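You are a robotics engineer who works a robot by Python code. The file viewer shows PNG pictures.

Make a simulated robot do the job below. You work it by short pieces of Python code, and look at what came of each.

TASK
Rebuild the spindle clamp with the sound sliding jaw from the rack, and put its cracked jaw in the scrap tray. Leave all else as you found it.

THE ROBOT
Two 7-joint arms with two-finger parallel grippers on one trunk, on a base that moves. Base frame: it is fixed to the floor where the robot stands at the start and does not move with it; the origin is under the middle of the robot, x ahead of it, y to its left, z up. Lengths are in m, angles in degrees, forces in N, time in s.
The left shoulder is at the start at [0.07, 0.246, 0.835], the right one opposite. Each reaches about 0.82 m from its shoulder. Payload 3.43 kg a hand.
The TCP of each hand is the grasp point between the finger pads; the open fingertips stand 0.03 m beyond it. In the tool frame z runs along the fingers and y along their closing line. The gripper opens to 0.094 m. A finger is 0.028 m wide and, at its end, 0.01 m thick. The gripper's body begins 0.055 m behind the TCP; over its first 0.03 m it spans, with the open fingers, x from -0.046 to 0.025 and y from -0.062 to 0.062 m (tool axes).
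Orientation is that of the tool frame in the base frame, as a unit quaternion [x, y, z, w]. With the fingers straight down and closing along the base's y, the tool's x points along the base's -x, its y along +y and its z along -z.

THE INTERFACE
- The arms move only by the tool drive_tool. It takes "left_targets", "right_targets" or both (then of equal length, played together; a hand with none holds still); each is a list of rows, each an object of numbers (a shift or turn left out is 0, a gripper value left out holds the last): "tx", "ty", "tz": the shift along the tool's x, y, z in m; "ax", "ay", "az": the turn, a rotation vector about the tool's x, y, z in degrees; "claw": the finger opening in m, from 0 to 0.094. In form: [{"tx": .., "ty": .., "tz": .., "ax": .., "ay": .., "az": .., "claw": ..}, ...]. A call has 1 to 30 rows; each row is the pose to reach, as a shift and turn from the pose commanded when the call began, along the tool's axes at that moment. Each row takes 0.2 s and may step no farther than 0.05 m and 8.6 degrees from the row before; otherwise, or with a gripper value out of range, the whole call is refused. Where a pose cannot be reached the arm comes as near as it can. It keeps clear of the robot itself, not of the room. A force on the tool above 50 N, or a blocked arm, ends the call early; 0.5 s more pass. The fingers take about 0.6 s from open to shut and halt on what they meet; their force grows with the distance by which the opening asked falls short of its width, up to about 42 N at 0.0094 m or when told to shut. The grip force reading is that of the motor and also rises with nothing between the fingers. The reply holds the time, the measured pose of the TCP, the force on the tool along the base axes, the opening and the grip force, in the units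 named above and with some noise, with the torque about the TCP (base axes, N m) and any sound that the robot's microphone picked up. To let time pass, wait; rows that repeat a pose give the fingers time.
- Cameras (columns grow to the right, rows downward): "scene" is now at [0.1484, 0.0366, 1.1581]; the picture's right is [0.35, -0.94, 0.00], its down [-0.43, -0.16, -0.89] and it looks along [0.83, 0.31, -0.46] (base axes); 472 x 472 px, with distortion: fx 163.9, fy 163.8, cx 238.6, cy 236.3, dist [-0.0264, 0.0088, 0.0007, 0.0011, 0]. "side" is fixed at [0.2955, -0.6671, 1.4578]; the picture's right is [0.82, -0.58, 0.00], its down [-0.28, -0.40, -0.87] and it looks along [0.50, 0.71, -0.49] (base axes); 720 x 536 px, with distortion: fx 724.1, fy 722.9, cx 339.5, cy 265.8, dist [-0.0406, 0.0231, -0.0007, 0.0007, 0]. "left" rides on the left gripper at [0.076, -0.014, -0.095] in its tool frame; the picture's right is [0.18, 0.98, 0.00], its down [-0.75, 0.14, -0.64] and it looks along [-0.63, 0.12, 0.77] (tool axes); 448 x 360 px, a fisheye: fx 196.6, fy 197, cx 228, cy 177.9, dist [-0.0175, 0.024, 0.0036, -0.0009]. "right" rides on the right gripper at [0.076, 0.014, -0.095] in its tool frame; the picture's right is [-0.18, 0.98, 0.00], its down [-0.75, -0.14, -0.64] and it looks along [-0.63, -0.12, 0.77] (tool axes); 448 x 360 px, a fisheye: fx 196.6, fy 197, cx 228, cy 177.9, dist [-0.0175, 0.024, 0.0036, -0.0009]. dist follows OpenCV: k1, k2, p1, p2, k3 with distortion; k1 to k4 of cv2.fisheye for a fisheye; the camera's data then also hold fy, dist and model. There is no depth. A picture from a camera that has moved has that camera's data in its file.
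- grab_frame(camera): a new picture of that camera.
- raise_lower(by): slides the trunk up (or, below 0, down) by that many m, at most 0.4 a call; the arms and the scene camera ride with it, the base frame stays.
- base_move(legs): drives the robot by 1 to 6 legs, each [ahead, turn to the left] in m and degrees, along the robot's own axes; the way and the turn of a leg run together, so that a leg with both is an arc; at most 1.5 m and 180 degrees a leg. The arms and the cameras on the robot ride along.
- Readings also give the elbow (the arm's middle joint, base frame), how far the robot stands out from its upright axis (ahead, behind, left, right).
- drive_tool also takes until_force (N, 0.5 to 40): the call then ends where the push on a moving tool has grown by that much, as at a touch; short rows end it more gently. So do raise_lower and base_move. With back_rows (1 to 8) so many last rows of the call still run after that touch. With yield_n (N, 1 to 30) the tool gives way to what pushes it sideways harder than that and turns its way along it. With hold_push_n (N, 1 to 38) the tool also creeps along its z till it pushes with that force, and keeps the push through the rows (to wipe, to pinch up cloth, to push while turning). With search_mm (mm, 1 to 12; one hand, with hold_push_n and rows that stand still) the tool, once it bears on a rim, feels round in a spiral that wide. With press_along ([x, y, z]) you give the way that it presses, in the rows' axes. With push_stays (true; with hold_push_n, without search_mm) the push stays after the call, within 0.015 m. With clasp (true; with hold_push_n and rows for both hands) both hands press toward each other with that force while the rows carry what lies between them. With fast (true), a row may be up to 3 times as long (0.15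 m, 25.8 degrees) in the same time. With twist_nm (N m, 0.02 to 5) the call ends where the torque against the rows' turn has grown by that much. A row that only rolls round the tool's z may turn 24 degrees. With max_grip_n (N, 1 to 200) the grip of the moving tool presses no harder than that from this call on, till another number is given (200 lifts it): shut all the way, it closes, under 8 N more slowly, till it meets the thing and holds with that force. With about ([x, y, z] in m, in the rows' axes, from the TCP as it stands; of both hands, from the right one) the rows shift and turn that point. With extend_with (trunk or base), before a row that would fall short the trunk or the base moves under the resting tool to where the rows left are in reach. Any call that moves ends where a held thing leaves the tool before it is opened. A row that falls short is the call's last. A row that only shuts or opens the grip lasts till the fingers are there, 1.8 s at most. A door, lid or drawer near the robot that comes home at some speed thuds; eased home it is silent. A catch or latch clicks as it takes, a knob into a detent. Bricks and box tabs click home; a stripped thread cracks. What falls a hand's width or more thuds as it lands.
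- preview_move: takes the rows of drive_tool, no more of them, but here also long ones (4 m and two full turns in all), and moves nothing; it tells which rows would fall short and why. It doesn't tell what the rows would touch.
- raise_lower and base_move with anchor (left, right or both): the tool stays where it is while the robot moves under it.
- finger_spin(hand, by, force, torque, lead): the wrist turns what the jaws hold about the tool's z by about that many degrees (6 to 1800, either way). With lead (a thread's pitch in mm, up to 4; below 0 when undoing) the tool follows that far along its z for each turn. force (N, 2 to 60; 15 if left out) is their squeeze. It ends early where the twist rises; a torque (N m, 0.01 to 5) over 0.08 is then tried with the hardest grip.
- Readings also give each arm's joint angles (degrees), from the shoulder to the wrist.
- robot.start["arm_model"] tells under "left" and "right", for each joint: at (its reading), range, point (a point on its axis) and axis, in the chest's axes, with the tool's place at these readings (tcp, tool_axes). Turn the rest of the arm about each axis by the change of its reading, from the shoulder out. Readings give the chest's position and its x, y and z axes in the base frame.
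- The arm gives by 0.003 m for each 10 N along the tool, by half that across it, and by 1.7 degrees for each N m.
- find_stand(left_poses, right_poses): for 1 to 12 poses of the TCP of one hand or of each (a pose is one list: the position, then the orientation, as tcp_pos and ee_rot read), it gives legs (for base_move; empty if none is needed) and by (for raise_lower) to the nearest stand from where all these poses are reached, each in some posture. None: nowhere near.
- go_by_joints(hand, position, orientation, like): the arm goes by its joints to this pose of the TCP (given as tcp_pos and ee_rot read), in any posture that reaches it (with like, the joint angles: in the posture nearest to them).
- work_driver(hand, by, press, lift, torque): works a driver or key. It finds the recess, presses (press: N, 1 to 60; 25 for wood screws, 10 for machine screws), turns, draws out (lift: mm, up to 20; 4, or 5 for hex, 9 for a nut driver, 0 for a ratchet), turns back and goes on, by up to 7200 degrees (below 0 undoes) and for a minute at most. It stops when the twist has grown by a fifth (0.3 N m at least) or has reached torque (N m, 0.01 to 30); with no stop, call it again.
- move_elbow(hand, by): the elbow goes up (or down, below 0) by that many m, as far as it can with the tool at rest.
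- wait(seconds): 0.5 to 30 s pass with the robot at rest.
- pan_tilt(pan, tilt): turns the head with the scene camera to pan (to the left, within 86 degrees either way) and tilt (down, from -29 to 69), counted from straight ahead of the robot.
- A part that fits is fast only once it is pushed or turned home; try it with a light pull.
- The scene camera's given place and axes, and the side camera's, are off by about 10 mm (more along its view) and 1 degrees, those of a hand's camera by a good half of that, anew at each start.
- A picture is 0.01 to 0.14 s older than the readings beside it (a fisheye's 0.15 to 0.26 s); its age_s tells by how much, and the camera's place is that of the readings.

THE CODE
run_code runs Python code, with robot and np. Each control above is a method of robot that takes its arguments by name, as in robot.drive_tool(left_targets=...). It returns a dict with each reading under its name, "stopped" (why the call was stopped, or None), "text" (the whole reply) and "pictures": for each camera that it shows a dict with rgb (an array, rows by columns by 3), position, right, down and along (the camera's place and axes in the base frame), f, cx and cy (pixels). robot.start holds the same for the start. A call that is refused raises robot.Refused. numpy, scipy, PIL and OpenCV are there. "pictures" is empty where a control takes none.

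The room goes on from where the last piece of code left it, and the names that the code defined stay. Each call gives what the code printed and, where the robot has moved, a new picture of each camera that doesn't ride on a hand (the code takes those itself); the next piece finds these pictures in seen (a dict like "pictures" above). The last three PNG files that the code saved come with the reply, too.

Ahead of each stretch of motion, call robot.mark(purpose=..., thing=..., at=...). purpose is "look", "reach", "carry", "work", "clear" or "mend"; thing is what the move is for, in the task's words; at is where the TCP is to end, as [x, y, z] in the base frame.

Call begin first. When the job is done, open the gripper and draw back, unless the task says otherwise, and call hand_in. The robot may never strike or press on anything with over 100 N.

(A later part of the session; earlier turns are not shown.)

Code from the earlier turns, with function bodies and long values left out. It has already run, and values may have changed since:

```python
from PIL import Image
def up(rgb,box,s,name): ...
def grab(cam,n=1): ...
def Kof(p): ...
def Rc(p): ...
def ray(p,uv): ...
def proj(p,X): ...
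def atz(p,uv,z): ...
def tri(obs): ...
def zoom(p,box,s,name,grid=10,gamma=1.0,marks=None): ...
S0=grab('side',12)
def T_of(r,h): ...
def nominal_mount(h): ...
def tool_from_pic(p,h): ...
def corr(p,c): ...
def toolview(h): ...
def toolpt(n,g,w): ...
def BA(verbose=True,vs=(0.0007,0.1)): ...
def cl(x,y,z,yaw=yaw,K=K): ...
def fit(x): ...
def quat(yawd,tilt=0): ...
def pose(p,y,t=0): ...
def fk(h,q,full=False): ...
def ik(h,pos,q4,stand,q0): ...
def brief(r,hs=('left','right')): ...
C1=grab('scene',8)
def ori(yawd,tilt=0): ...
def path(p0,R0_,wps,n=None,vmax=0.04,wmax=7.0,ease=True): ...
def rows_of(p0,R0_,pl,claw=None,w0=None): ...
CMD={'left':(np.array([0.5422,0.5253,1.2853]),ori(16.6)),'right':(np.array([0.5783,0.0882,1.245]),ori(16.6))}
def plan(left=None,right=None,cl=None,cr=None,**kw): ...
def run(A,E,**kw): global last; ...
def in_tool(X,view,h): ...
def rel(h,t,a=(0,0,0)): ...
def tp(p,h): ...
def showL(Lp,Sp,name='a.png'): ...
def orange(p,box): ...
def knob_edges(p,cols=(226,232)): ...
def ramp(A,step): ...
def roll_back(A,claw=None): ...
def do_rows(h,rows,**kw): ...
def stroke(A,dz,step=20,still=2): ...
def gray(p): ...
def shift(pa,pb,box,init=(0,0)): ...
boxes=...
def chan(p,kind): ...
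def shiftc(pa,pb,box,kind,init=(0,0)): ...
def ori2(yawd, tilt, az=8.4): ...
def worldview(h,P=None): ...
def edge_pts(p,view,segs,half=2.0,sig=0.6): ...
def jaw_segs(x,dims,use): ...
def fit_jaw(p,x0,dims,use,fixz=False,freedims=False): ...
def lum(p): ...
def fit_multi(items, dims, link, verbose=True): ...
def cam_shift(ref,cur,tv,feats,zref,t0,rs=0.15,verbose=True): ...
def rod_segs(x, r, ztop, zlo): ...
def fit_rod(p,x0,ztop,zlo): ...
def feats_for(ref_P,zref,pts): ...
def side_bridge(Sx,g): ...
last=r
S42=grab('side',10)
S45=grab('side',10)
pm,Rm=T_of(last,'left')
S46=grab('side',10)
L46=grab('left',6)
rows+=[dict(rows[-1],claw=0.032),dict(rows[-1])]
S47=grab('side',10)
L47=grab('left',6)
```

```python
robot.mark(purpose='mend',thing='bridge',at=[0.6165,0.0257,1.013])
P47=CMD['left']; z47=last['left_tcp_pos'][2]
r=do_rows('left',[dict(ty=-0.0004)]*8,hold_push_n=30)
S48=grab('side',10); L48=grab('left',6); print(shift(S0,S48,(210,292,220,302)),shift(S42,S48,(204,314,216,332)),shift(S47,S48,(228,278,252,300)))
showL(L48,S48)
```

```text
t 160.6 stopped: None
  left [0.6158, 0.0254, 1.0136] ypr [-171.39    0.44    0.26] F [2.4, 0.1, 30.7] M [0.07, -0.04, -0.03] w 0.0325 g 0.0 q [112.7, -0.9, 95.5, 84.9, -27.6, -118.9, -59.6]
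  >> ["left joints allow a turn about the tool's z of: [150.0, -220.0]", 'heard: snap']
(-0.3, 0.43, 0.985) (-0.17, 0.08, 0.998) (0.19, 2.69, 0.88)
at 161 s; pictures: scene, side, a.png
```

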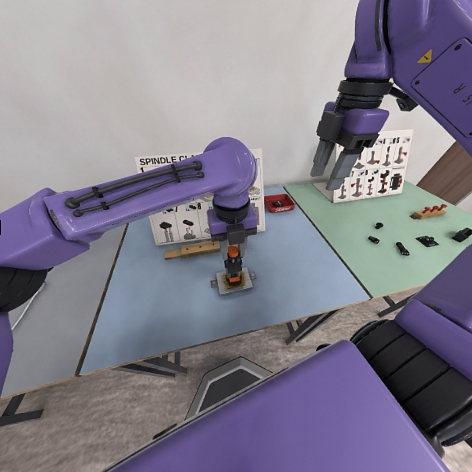

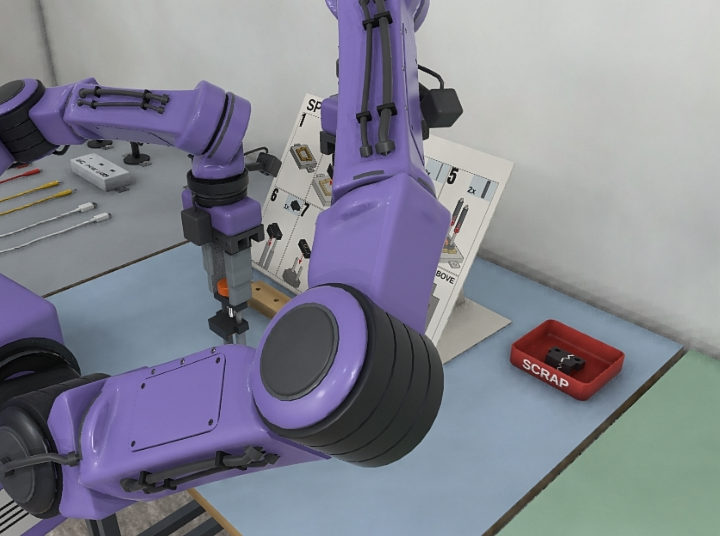

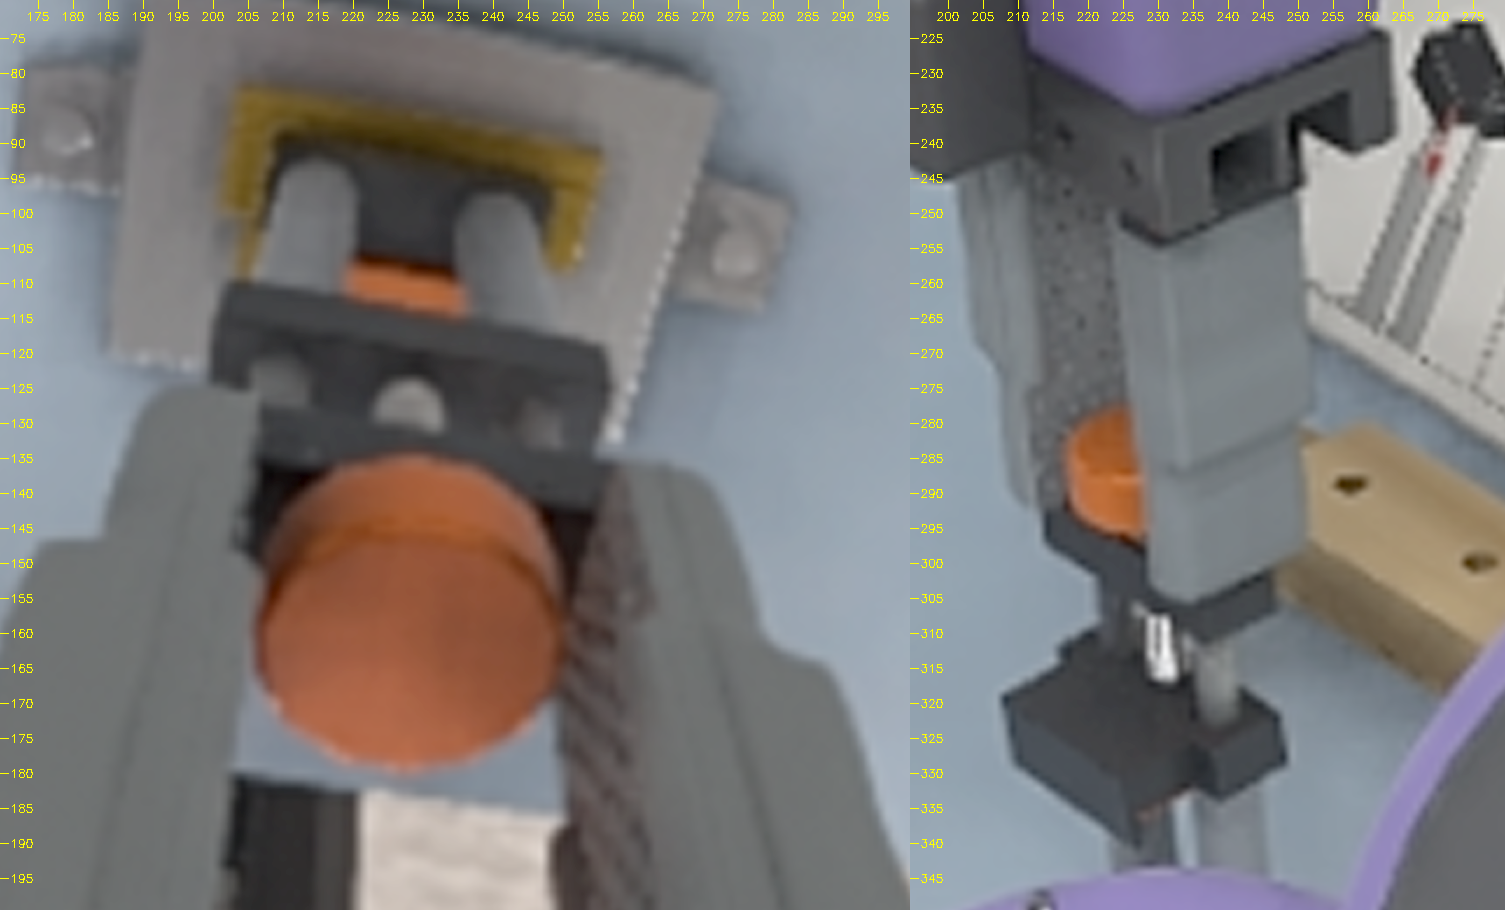

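```python
CMD['left']=(np.array([0.6165,0.0257,0.9993]),ori(188.4))
robot.mark(purpose='reach',thing='spindle knob',at=[0.6165,0.0257,1.018])
r=do_rows('left',[dict(tz=-0.007),dict(tz=-0.015),dict(tz=-0.0195),dict(tz=-0.0195)])
S49=grab('side',10); L49=grab('left',6); print(shift(S0,S49,(210,292,220,302)),shift(S47,S49,(228,278,252,300)),shift(L47,L49,(207,150,249,177)))
showL(L49,S49)
```

```text
t 161.8 stopped: None
  left [0.617, 0.0276, 1.0218] ypr [-1.7151e+02 -1.1000e-01 -1.2000e-01] F [-0.6, 0.0, 0.5] M [-0.05, 0.02, -0.01] w 0.0325 g 0.1 q [114.3, -1.0, 95.3, 83.8, -25.3, -119.7, -59.9]
  >> ["left joints allow a turn about the tool's z of: [150.0, -220.0]"]
(-0.17, 0.18, 0.989) (-0.91, -2.7, 0.726) (1.03, -1.9, 0.922)
at 162 s; pictures: scene, side, a.png
```

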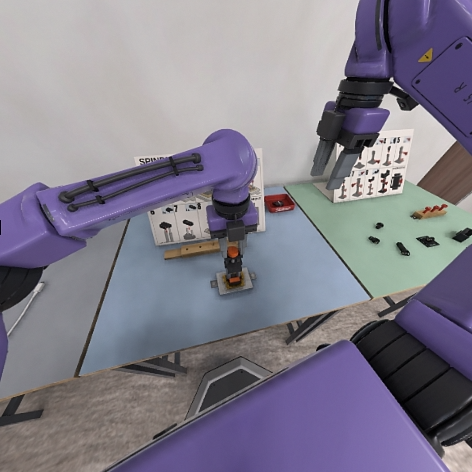

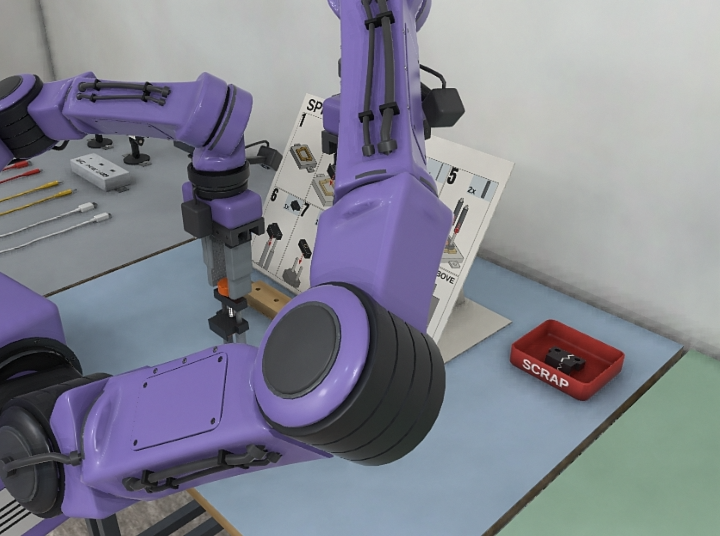

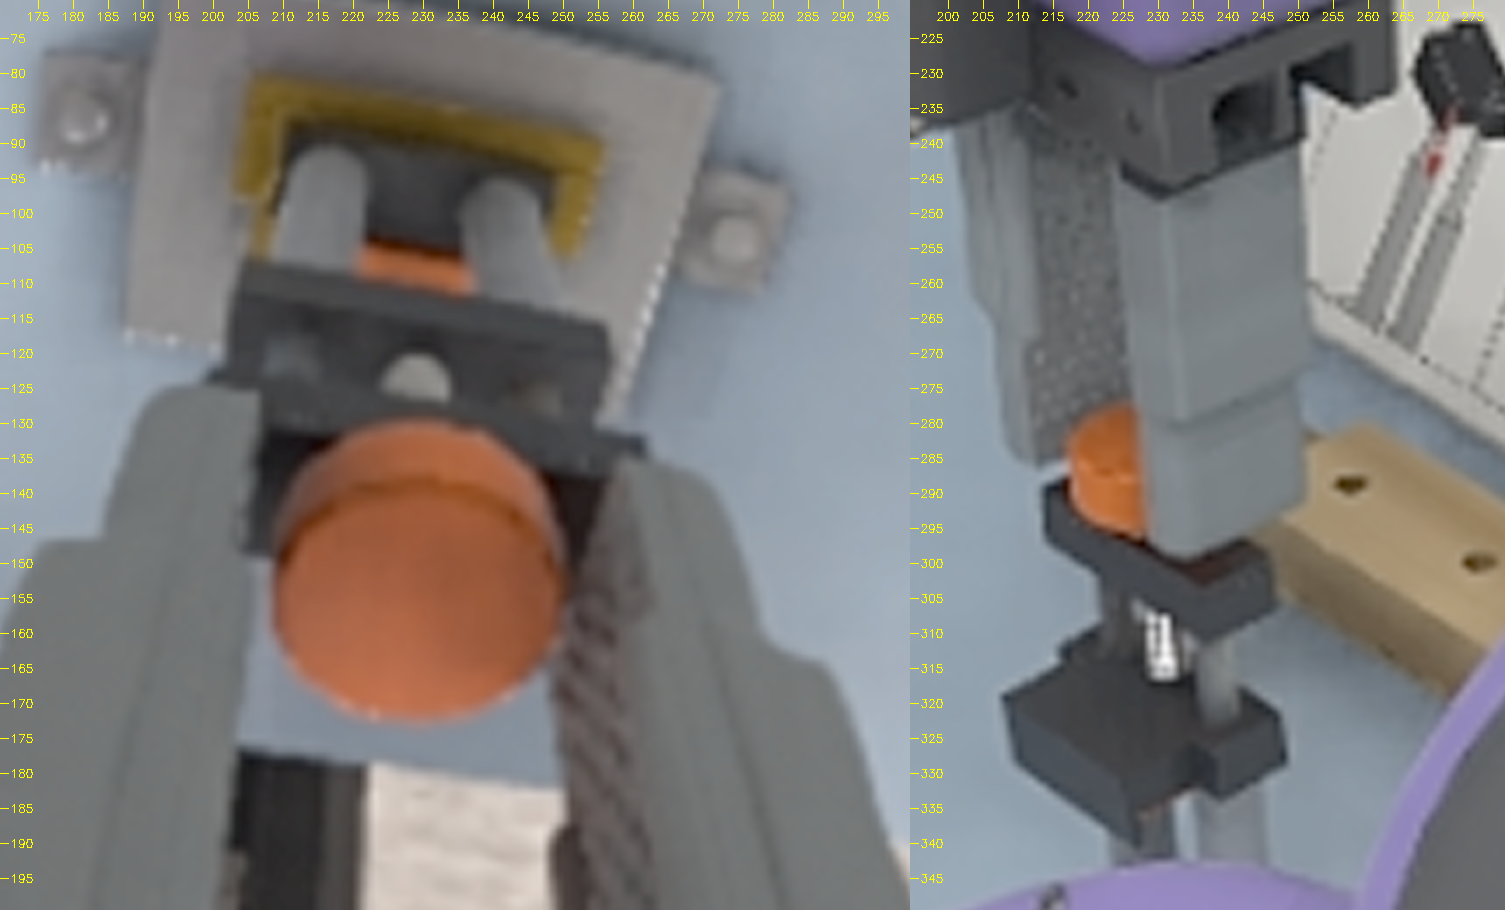

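```python
CMD['left']=(np.array([0.617,0.027,1.0218]),ori(188.4))
c=dict(tx=-0.0007,ty=0.0006,tz=0.0035)
r=do_rows('left',[c,dict(c),dict(c,claw=0.0)],max_grip_n=14)
robot.mark(purpose='work',thing='spindle',at=[0.6163,0.0262,1.017])
a=np.cumsum([6,10,12,10,7,5]+[3]*16)
rows=[dict(az=float(x),tz=float(0.0003+0.0046*x/360)) for x in a]
r=do_rows('left',rows,twist_nm=0.08)
S50=grab('side',10); L50=grab('left',6); print(shift(S42,S50,(238,299,250,310)),shift(S42,S50,(226,309,235,320)),shift(S0,S50,(226,309,235,317)))
showL(L50,S50)
```

```text
t 163.5 stopped: None
  left [0.6163, 0.0278, 1.0174] ypr [-1.7151e+02 -2.2000e-01 -1.3000e-01] F [-0.1, -2.4, -0.2] M [-0.06, 0.02, -0.01] w 0.0268 g 12.2 q [113.8, -0.9, 95.0, 84.4, -26.0, -119.1, -60.0]
  >> ["left joints allow a turn about the tool's z of: [150.0, -220.0]"]
t 167.0 stopped: stopped in row 12 (left hand): the torque grew by the amount asked; the commanded pose is now the measured one
  left [0.616, 0.027, 1.0155] ypr [127.54   0.26  -0.25] F [0.1, 0.6, -0.3] M [0.02, -0.02, -0.05] w 0.0268 g 12.3 q [100.9, -3.5, 107.9, 84.7, -28.2, -137.8, -105.3]
  >> ["left joints allow a turn about the tool's z of: [90.0, -280.0]", 'stopped in row 12 (left hand): the torque grew by the amount asked; the commanded pose is now the measured one']
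(0.09, -0.12, 0.979) (0.03, -0.07, 0.977) (0.08, -0.38, 0.978)
at 167 s; pictures: scene, side, a.png
```

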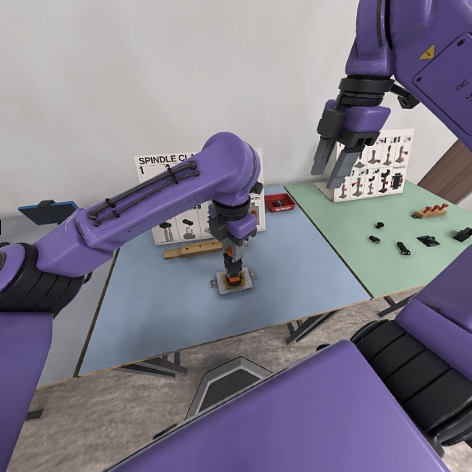

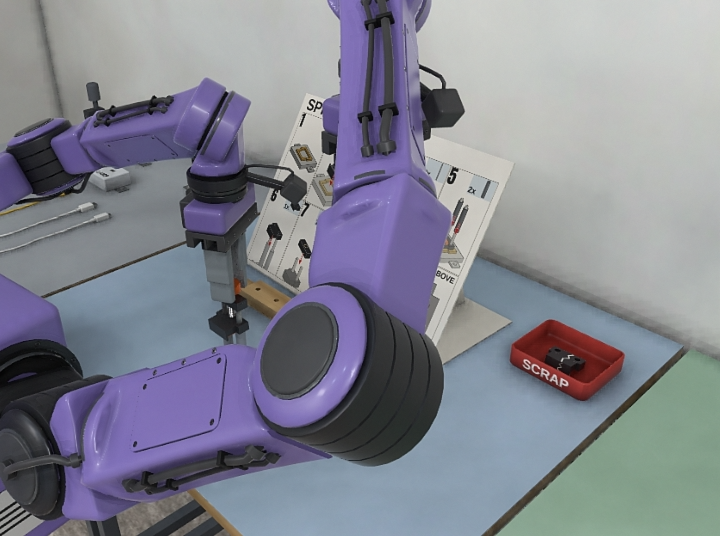

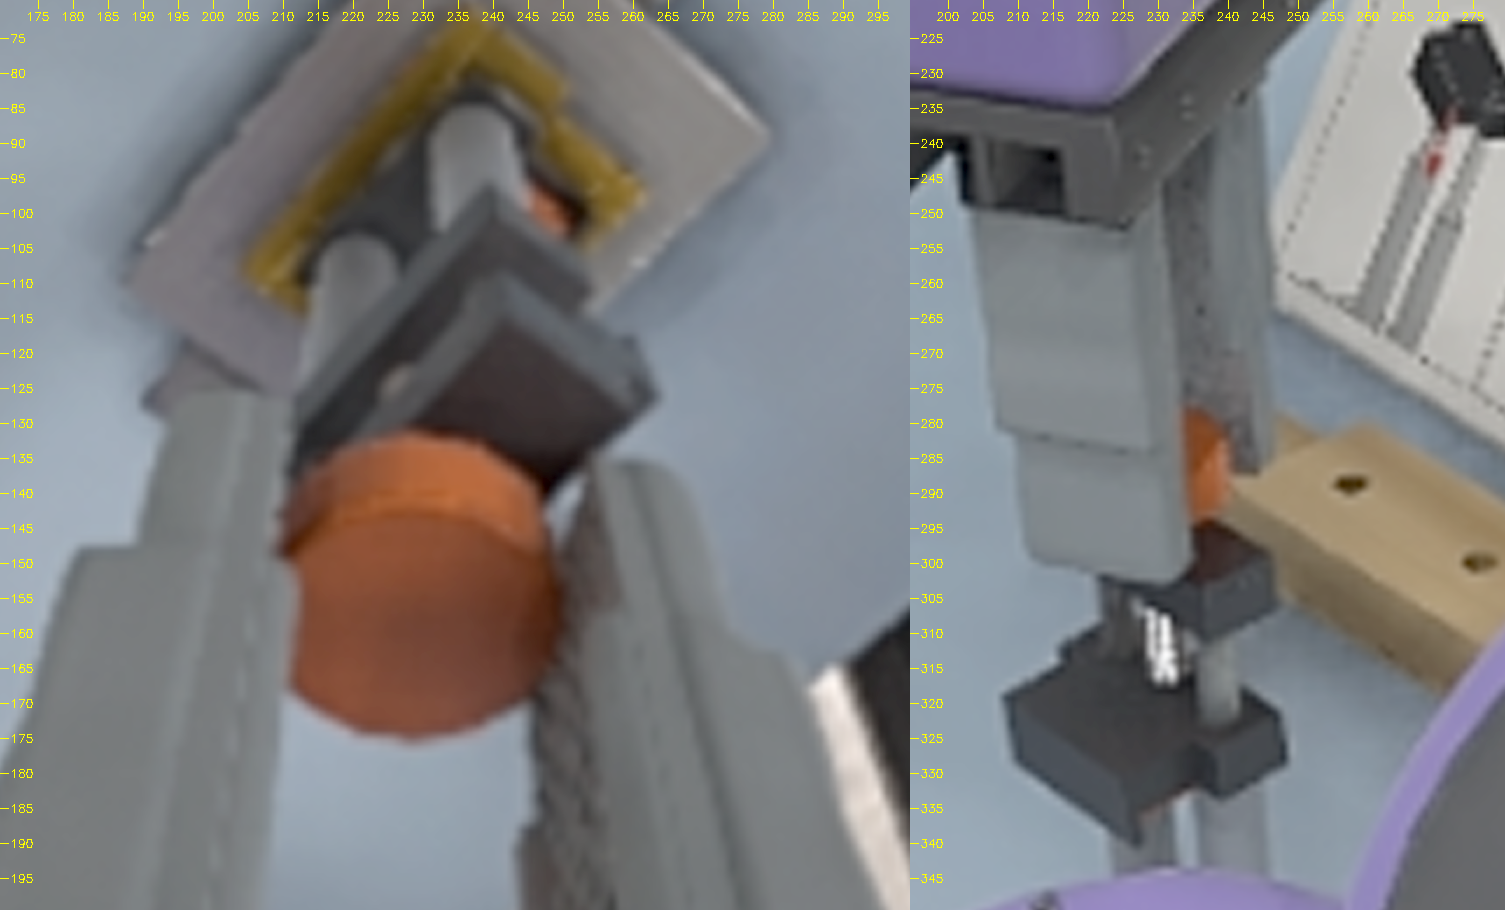

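```python
pm,Rm=T_of(last,'left'); CMD['left']=(pm,Rm)
robot.mark(purpose='clear',thing='spindle clamp',at=[0.575,0.2,1.15])
pre=[(pm,Rm),(pm+[0,0,0.012],Rm),(pm+[0,0,0.04],Rm)]
pl=pre+path(*pre[-1],[((0.607,0.06,1.11),Rm),((0.575,0.2,1.15),Rm)],vmax=0.04)
rows=rows_of(*CMD['left'],pl,0.06)
r=run({'left_targets':rows},{'left':pl[-1]})
SE=grab('side',12); CE=grab('scene',10); LE=grab('left',8); RE=grab('right',8)
print('knob',knob_edges(S0),knob_edges(SE))
for n,b in boxes.items(): print(n,shift(S0,SE,b))
for n,b in {'knob':(215,285,241,298),'tray':(505,335,560,395),'sheet':(440,150,520,230),'sheetTL':(296,85,335,125),'phone':(168,108,222,200)}.items(): print(n,shift(S0,SE,b))
Image.fromarray(np.hstack([zoom(p,(195,260,275,345),9,None,gamma=0.55,grid=5) for p in(S0,SE)])).save('a.png')
Image.fromarray(np.hstack([zoom(p,(150,185,300,305),5.5,None,gamma=0.7,grid=10) for p in(C1,CE)])).save('b.png')
Image.fromarray(np.hstack([LE['rgb'],RE['rgb']])).resize((1792,720),Image.BICUBIC).save('c.png')
```

```text
t 170.4 stopped: None
  left [0.5746, 0.1987, 1.1528] ypr [127.54   0.15  -0.2 ] F [-0.1, 0.1, -0.9] M [0.0, -0.02, 0.01] w 0.0596 g 0.1 q [127.3, 26.8, 98.4, 93.1, 3.4, -143.7, -116.4]
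  >> ["left joints allow a turn about the tool's z of: [70.0, -340.0]"]
knob (np.float64(276.63157894736844), np.float64(296.78600822909414)) (np.float64(276.57709251101323), np.float64(296.79166666528124))
bridgeR (0.11, -0.1, 0.986)
bridgeL (-0.23, 0.13, 0.994)
jawL (0.15, 0.15, 0.995)
jawR (0.07, -0.32, 0.996)
crack (1.0, 0.52, 0.398)
sleeves (-0.17, -0.81, 0.942)
rackhole (-0.01, -0.01, 0.996)
knob (-0.11, 0.01, 0.972)
tray (0.07, -0.01, 0.975)
sheet (0.05, -0.08, 0.861)
sheetTL (-0.02, 0.03, 0.675)
phone (-0.02, 0.02, 0.999)
at 170 s; pictures: scene, side, a.png, b.png, c.png
```

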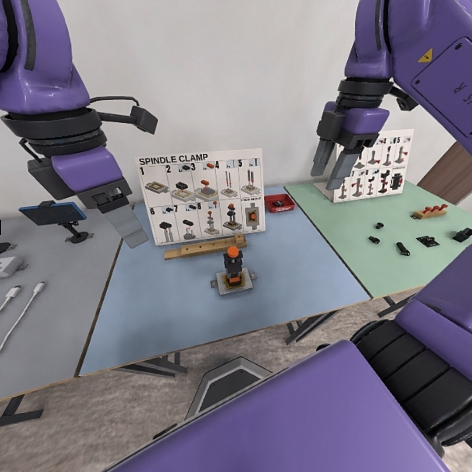

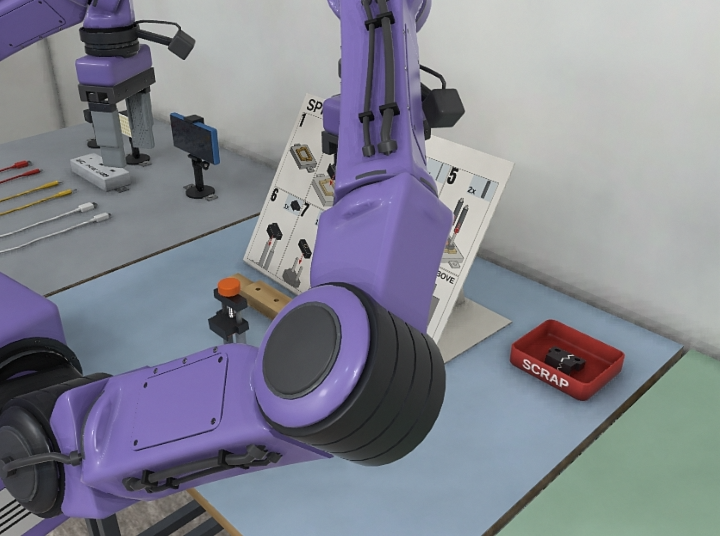

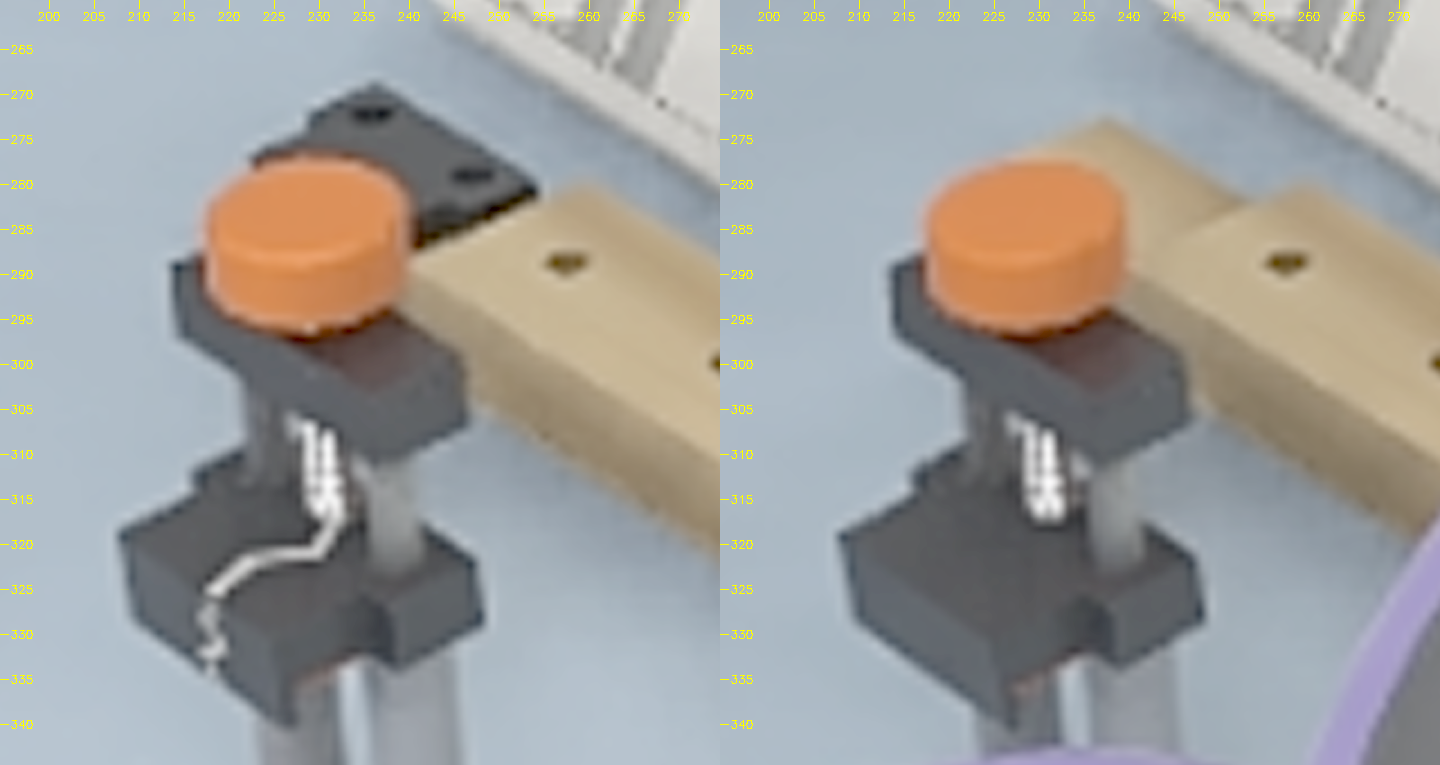

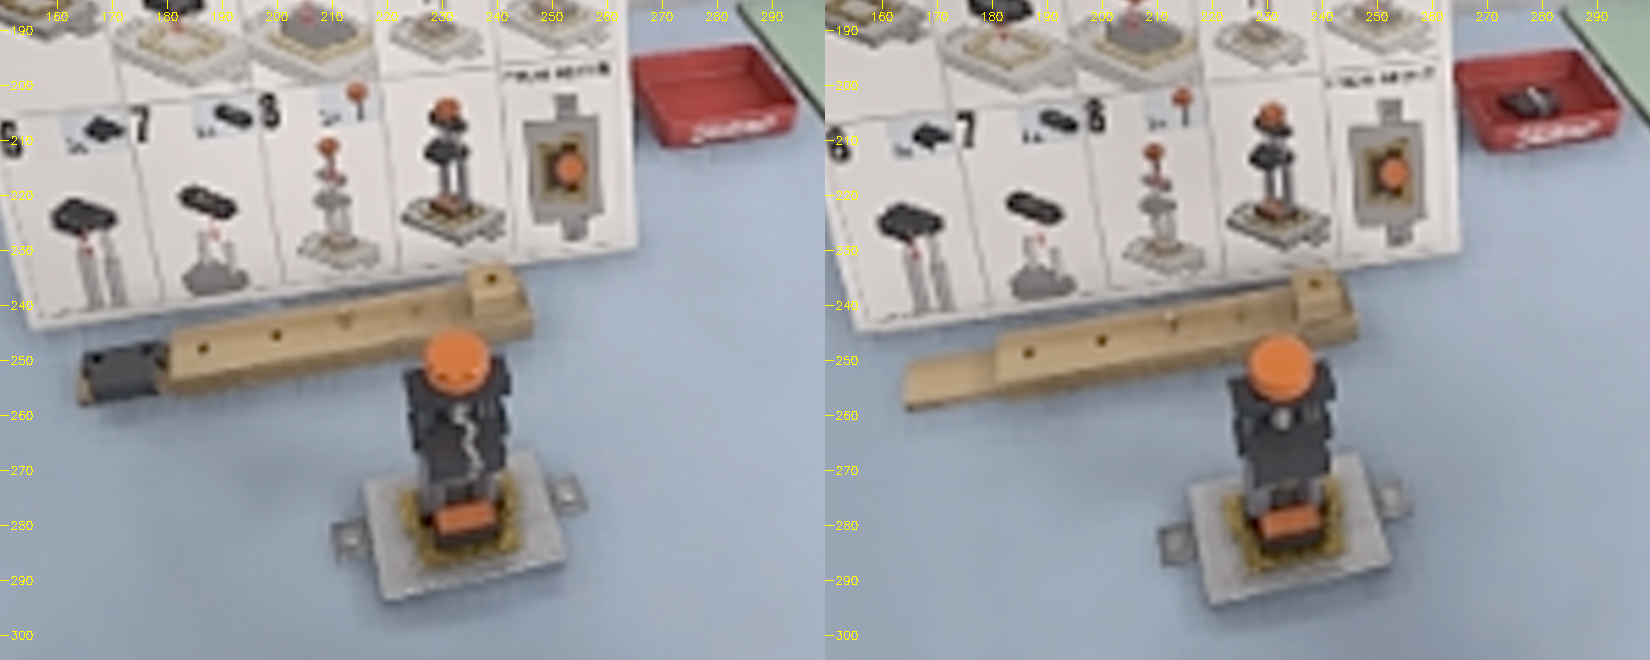

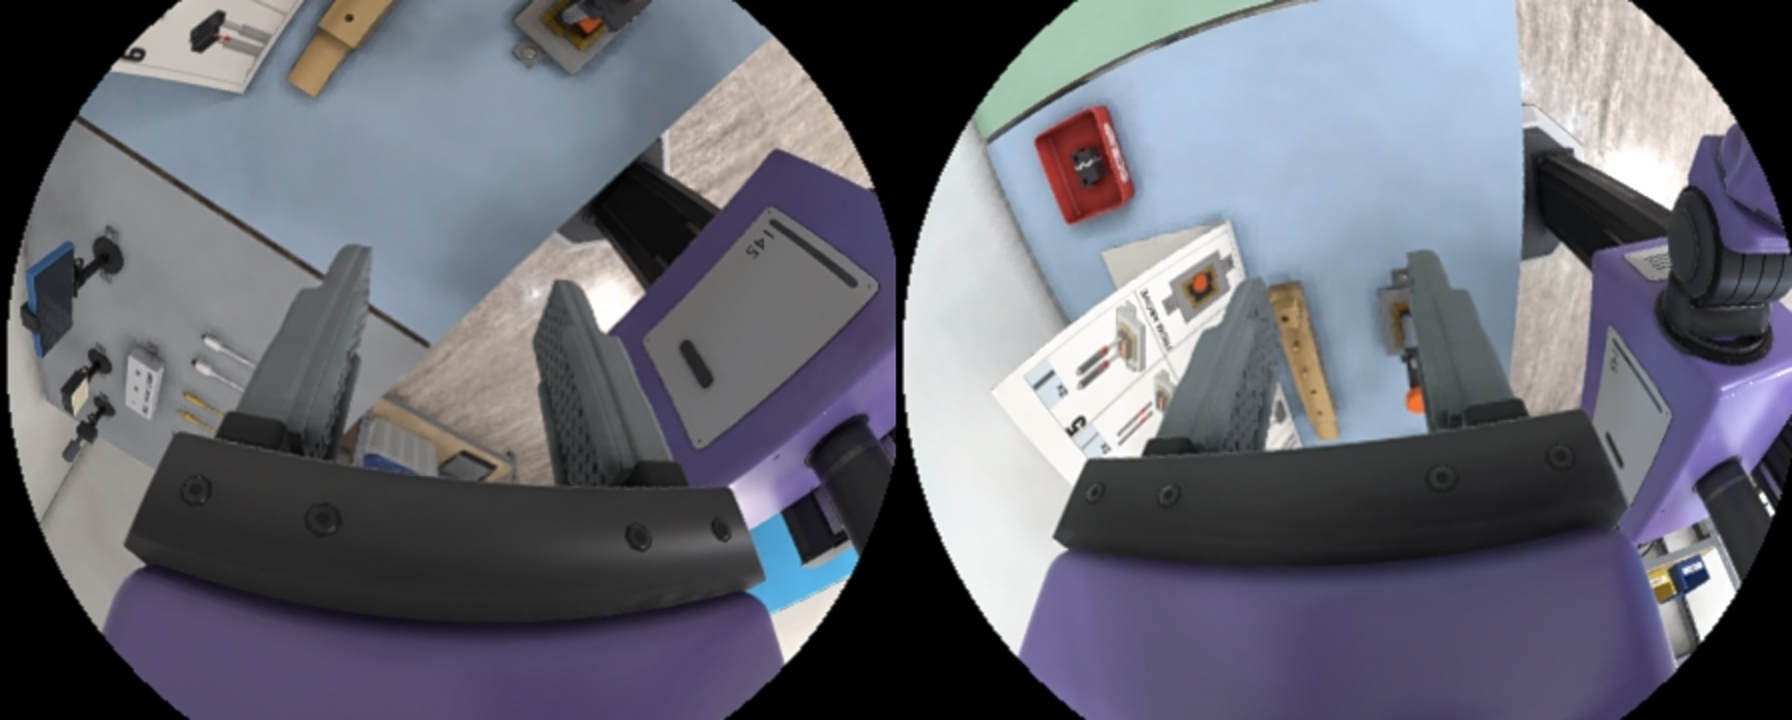

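Request:
hand_in()

```text
Handed in.
```

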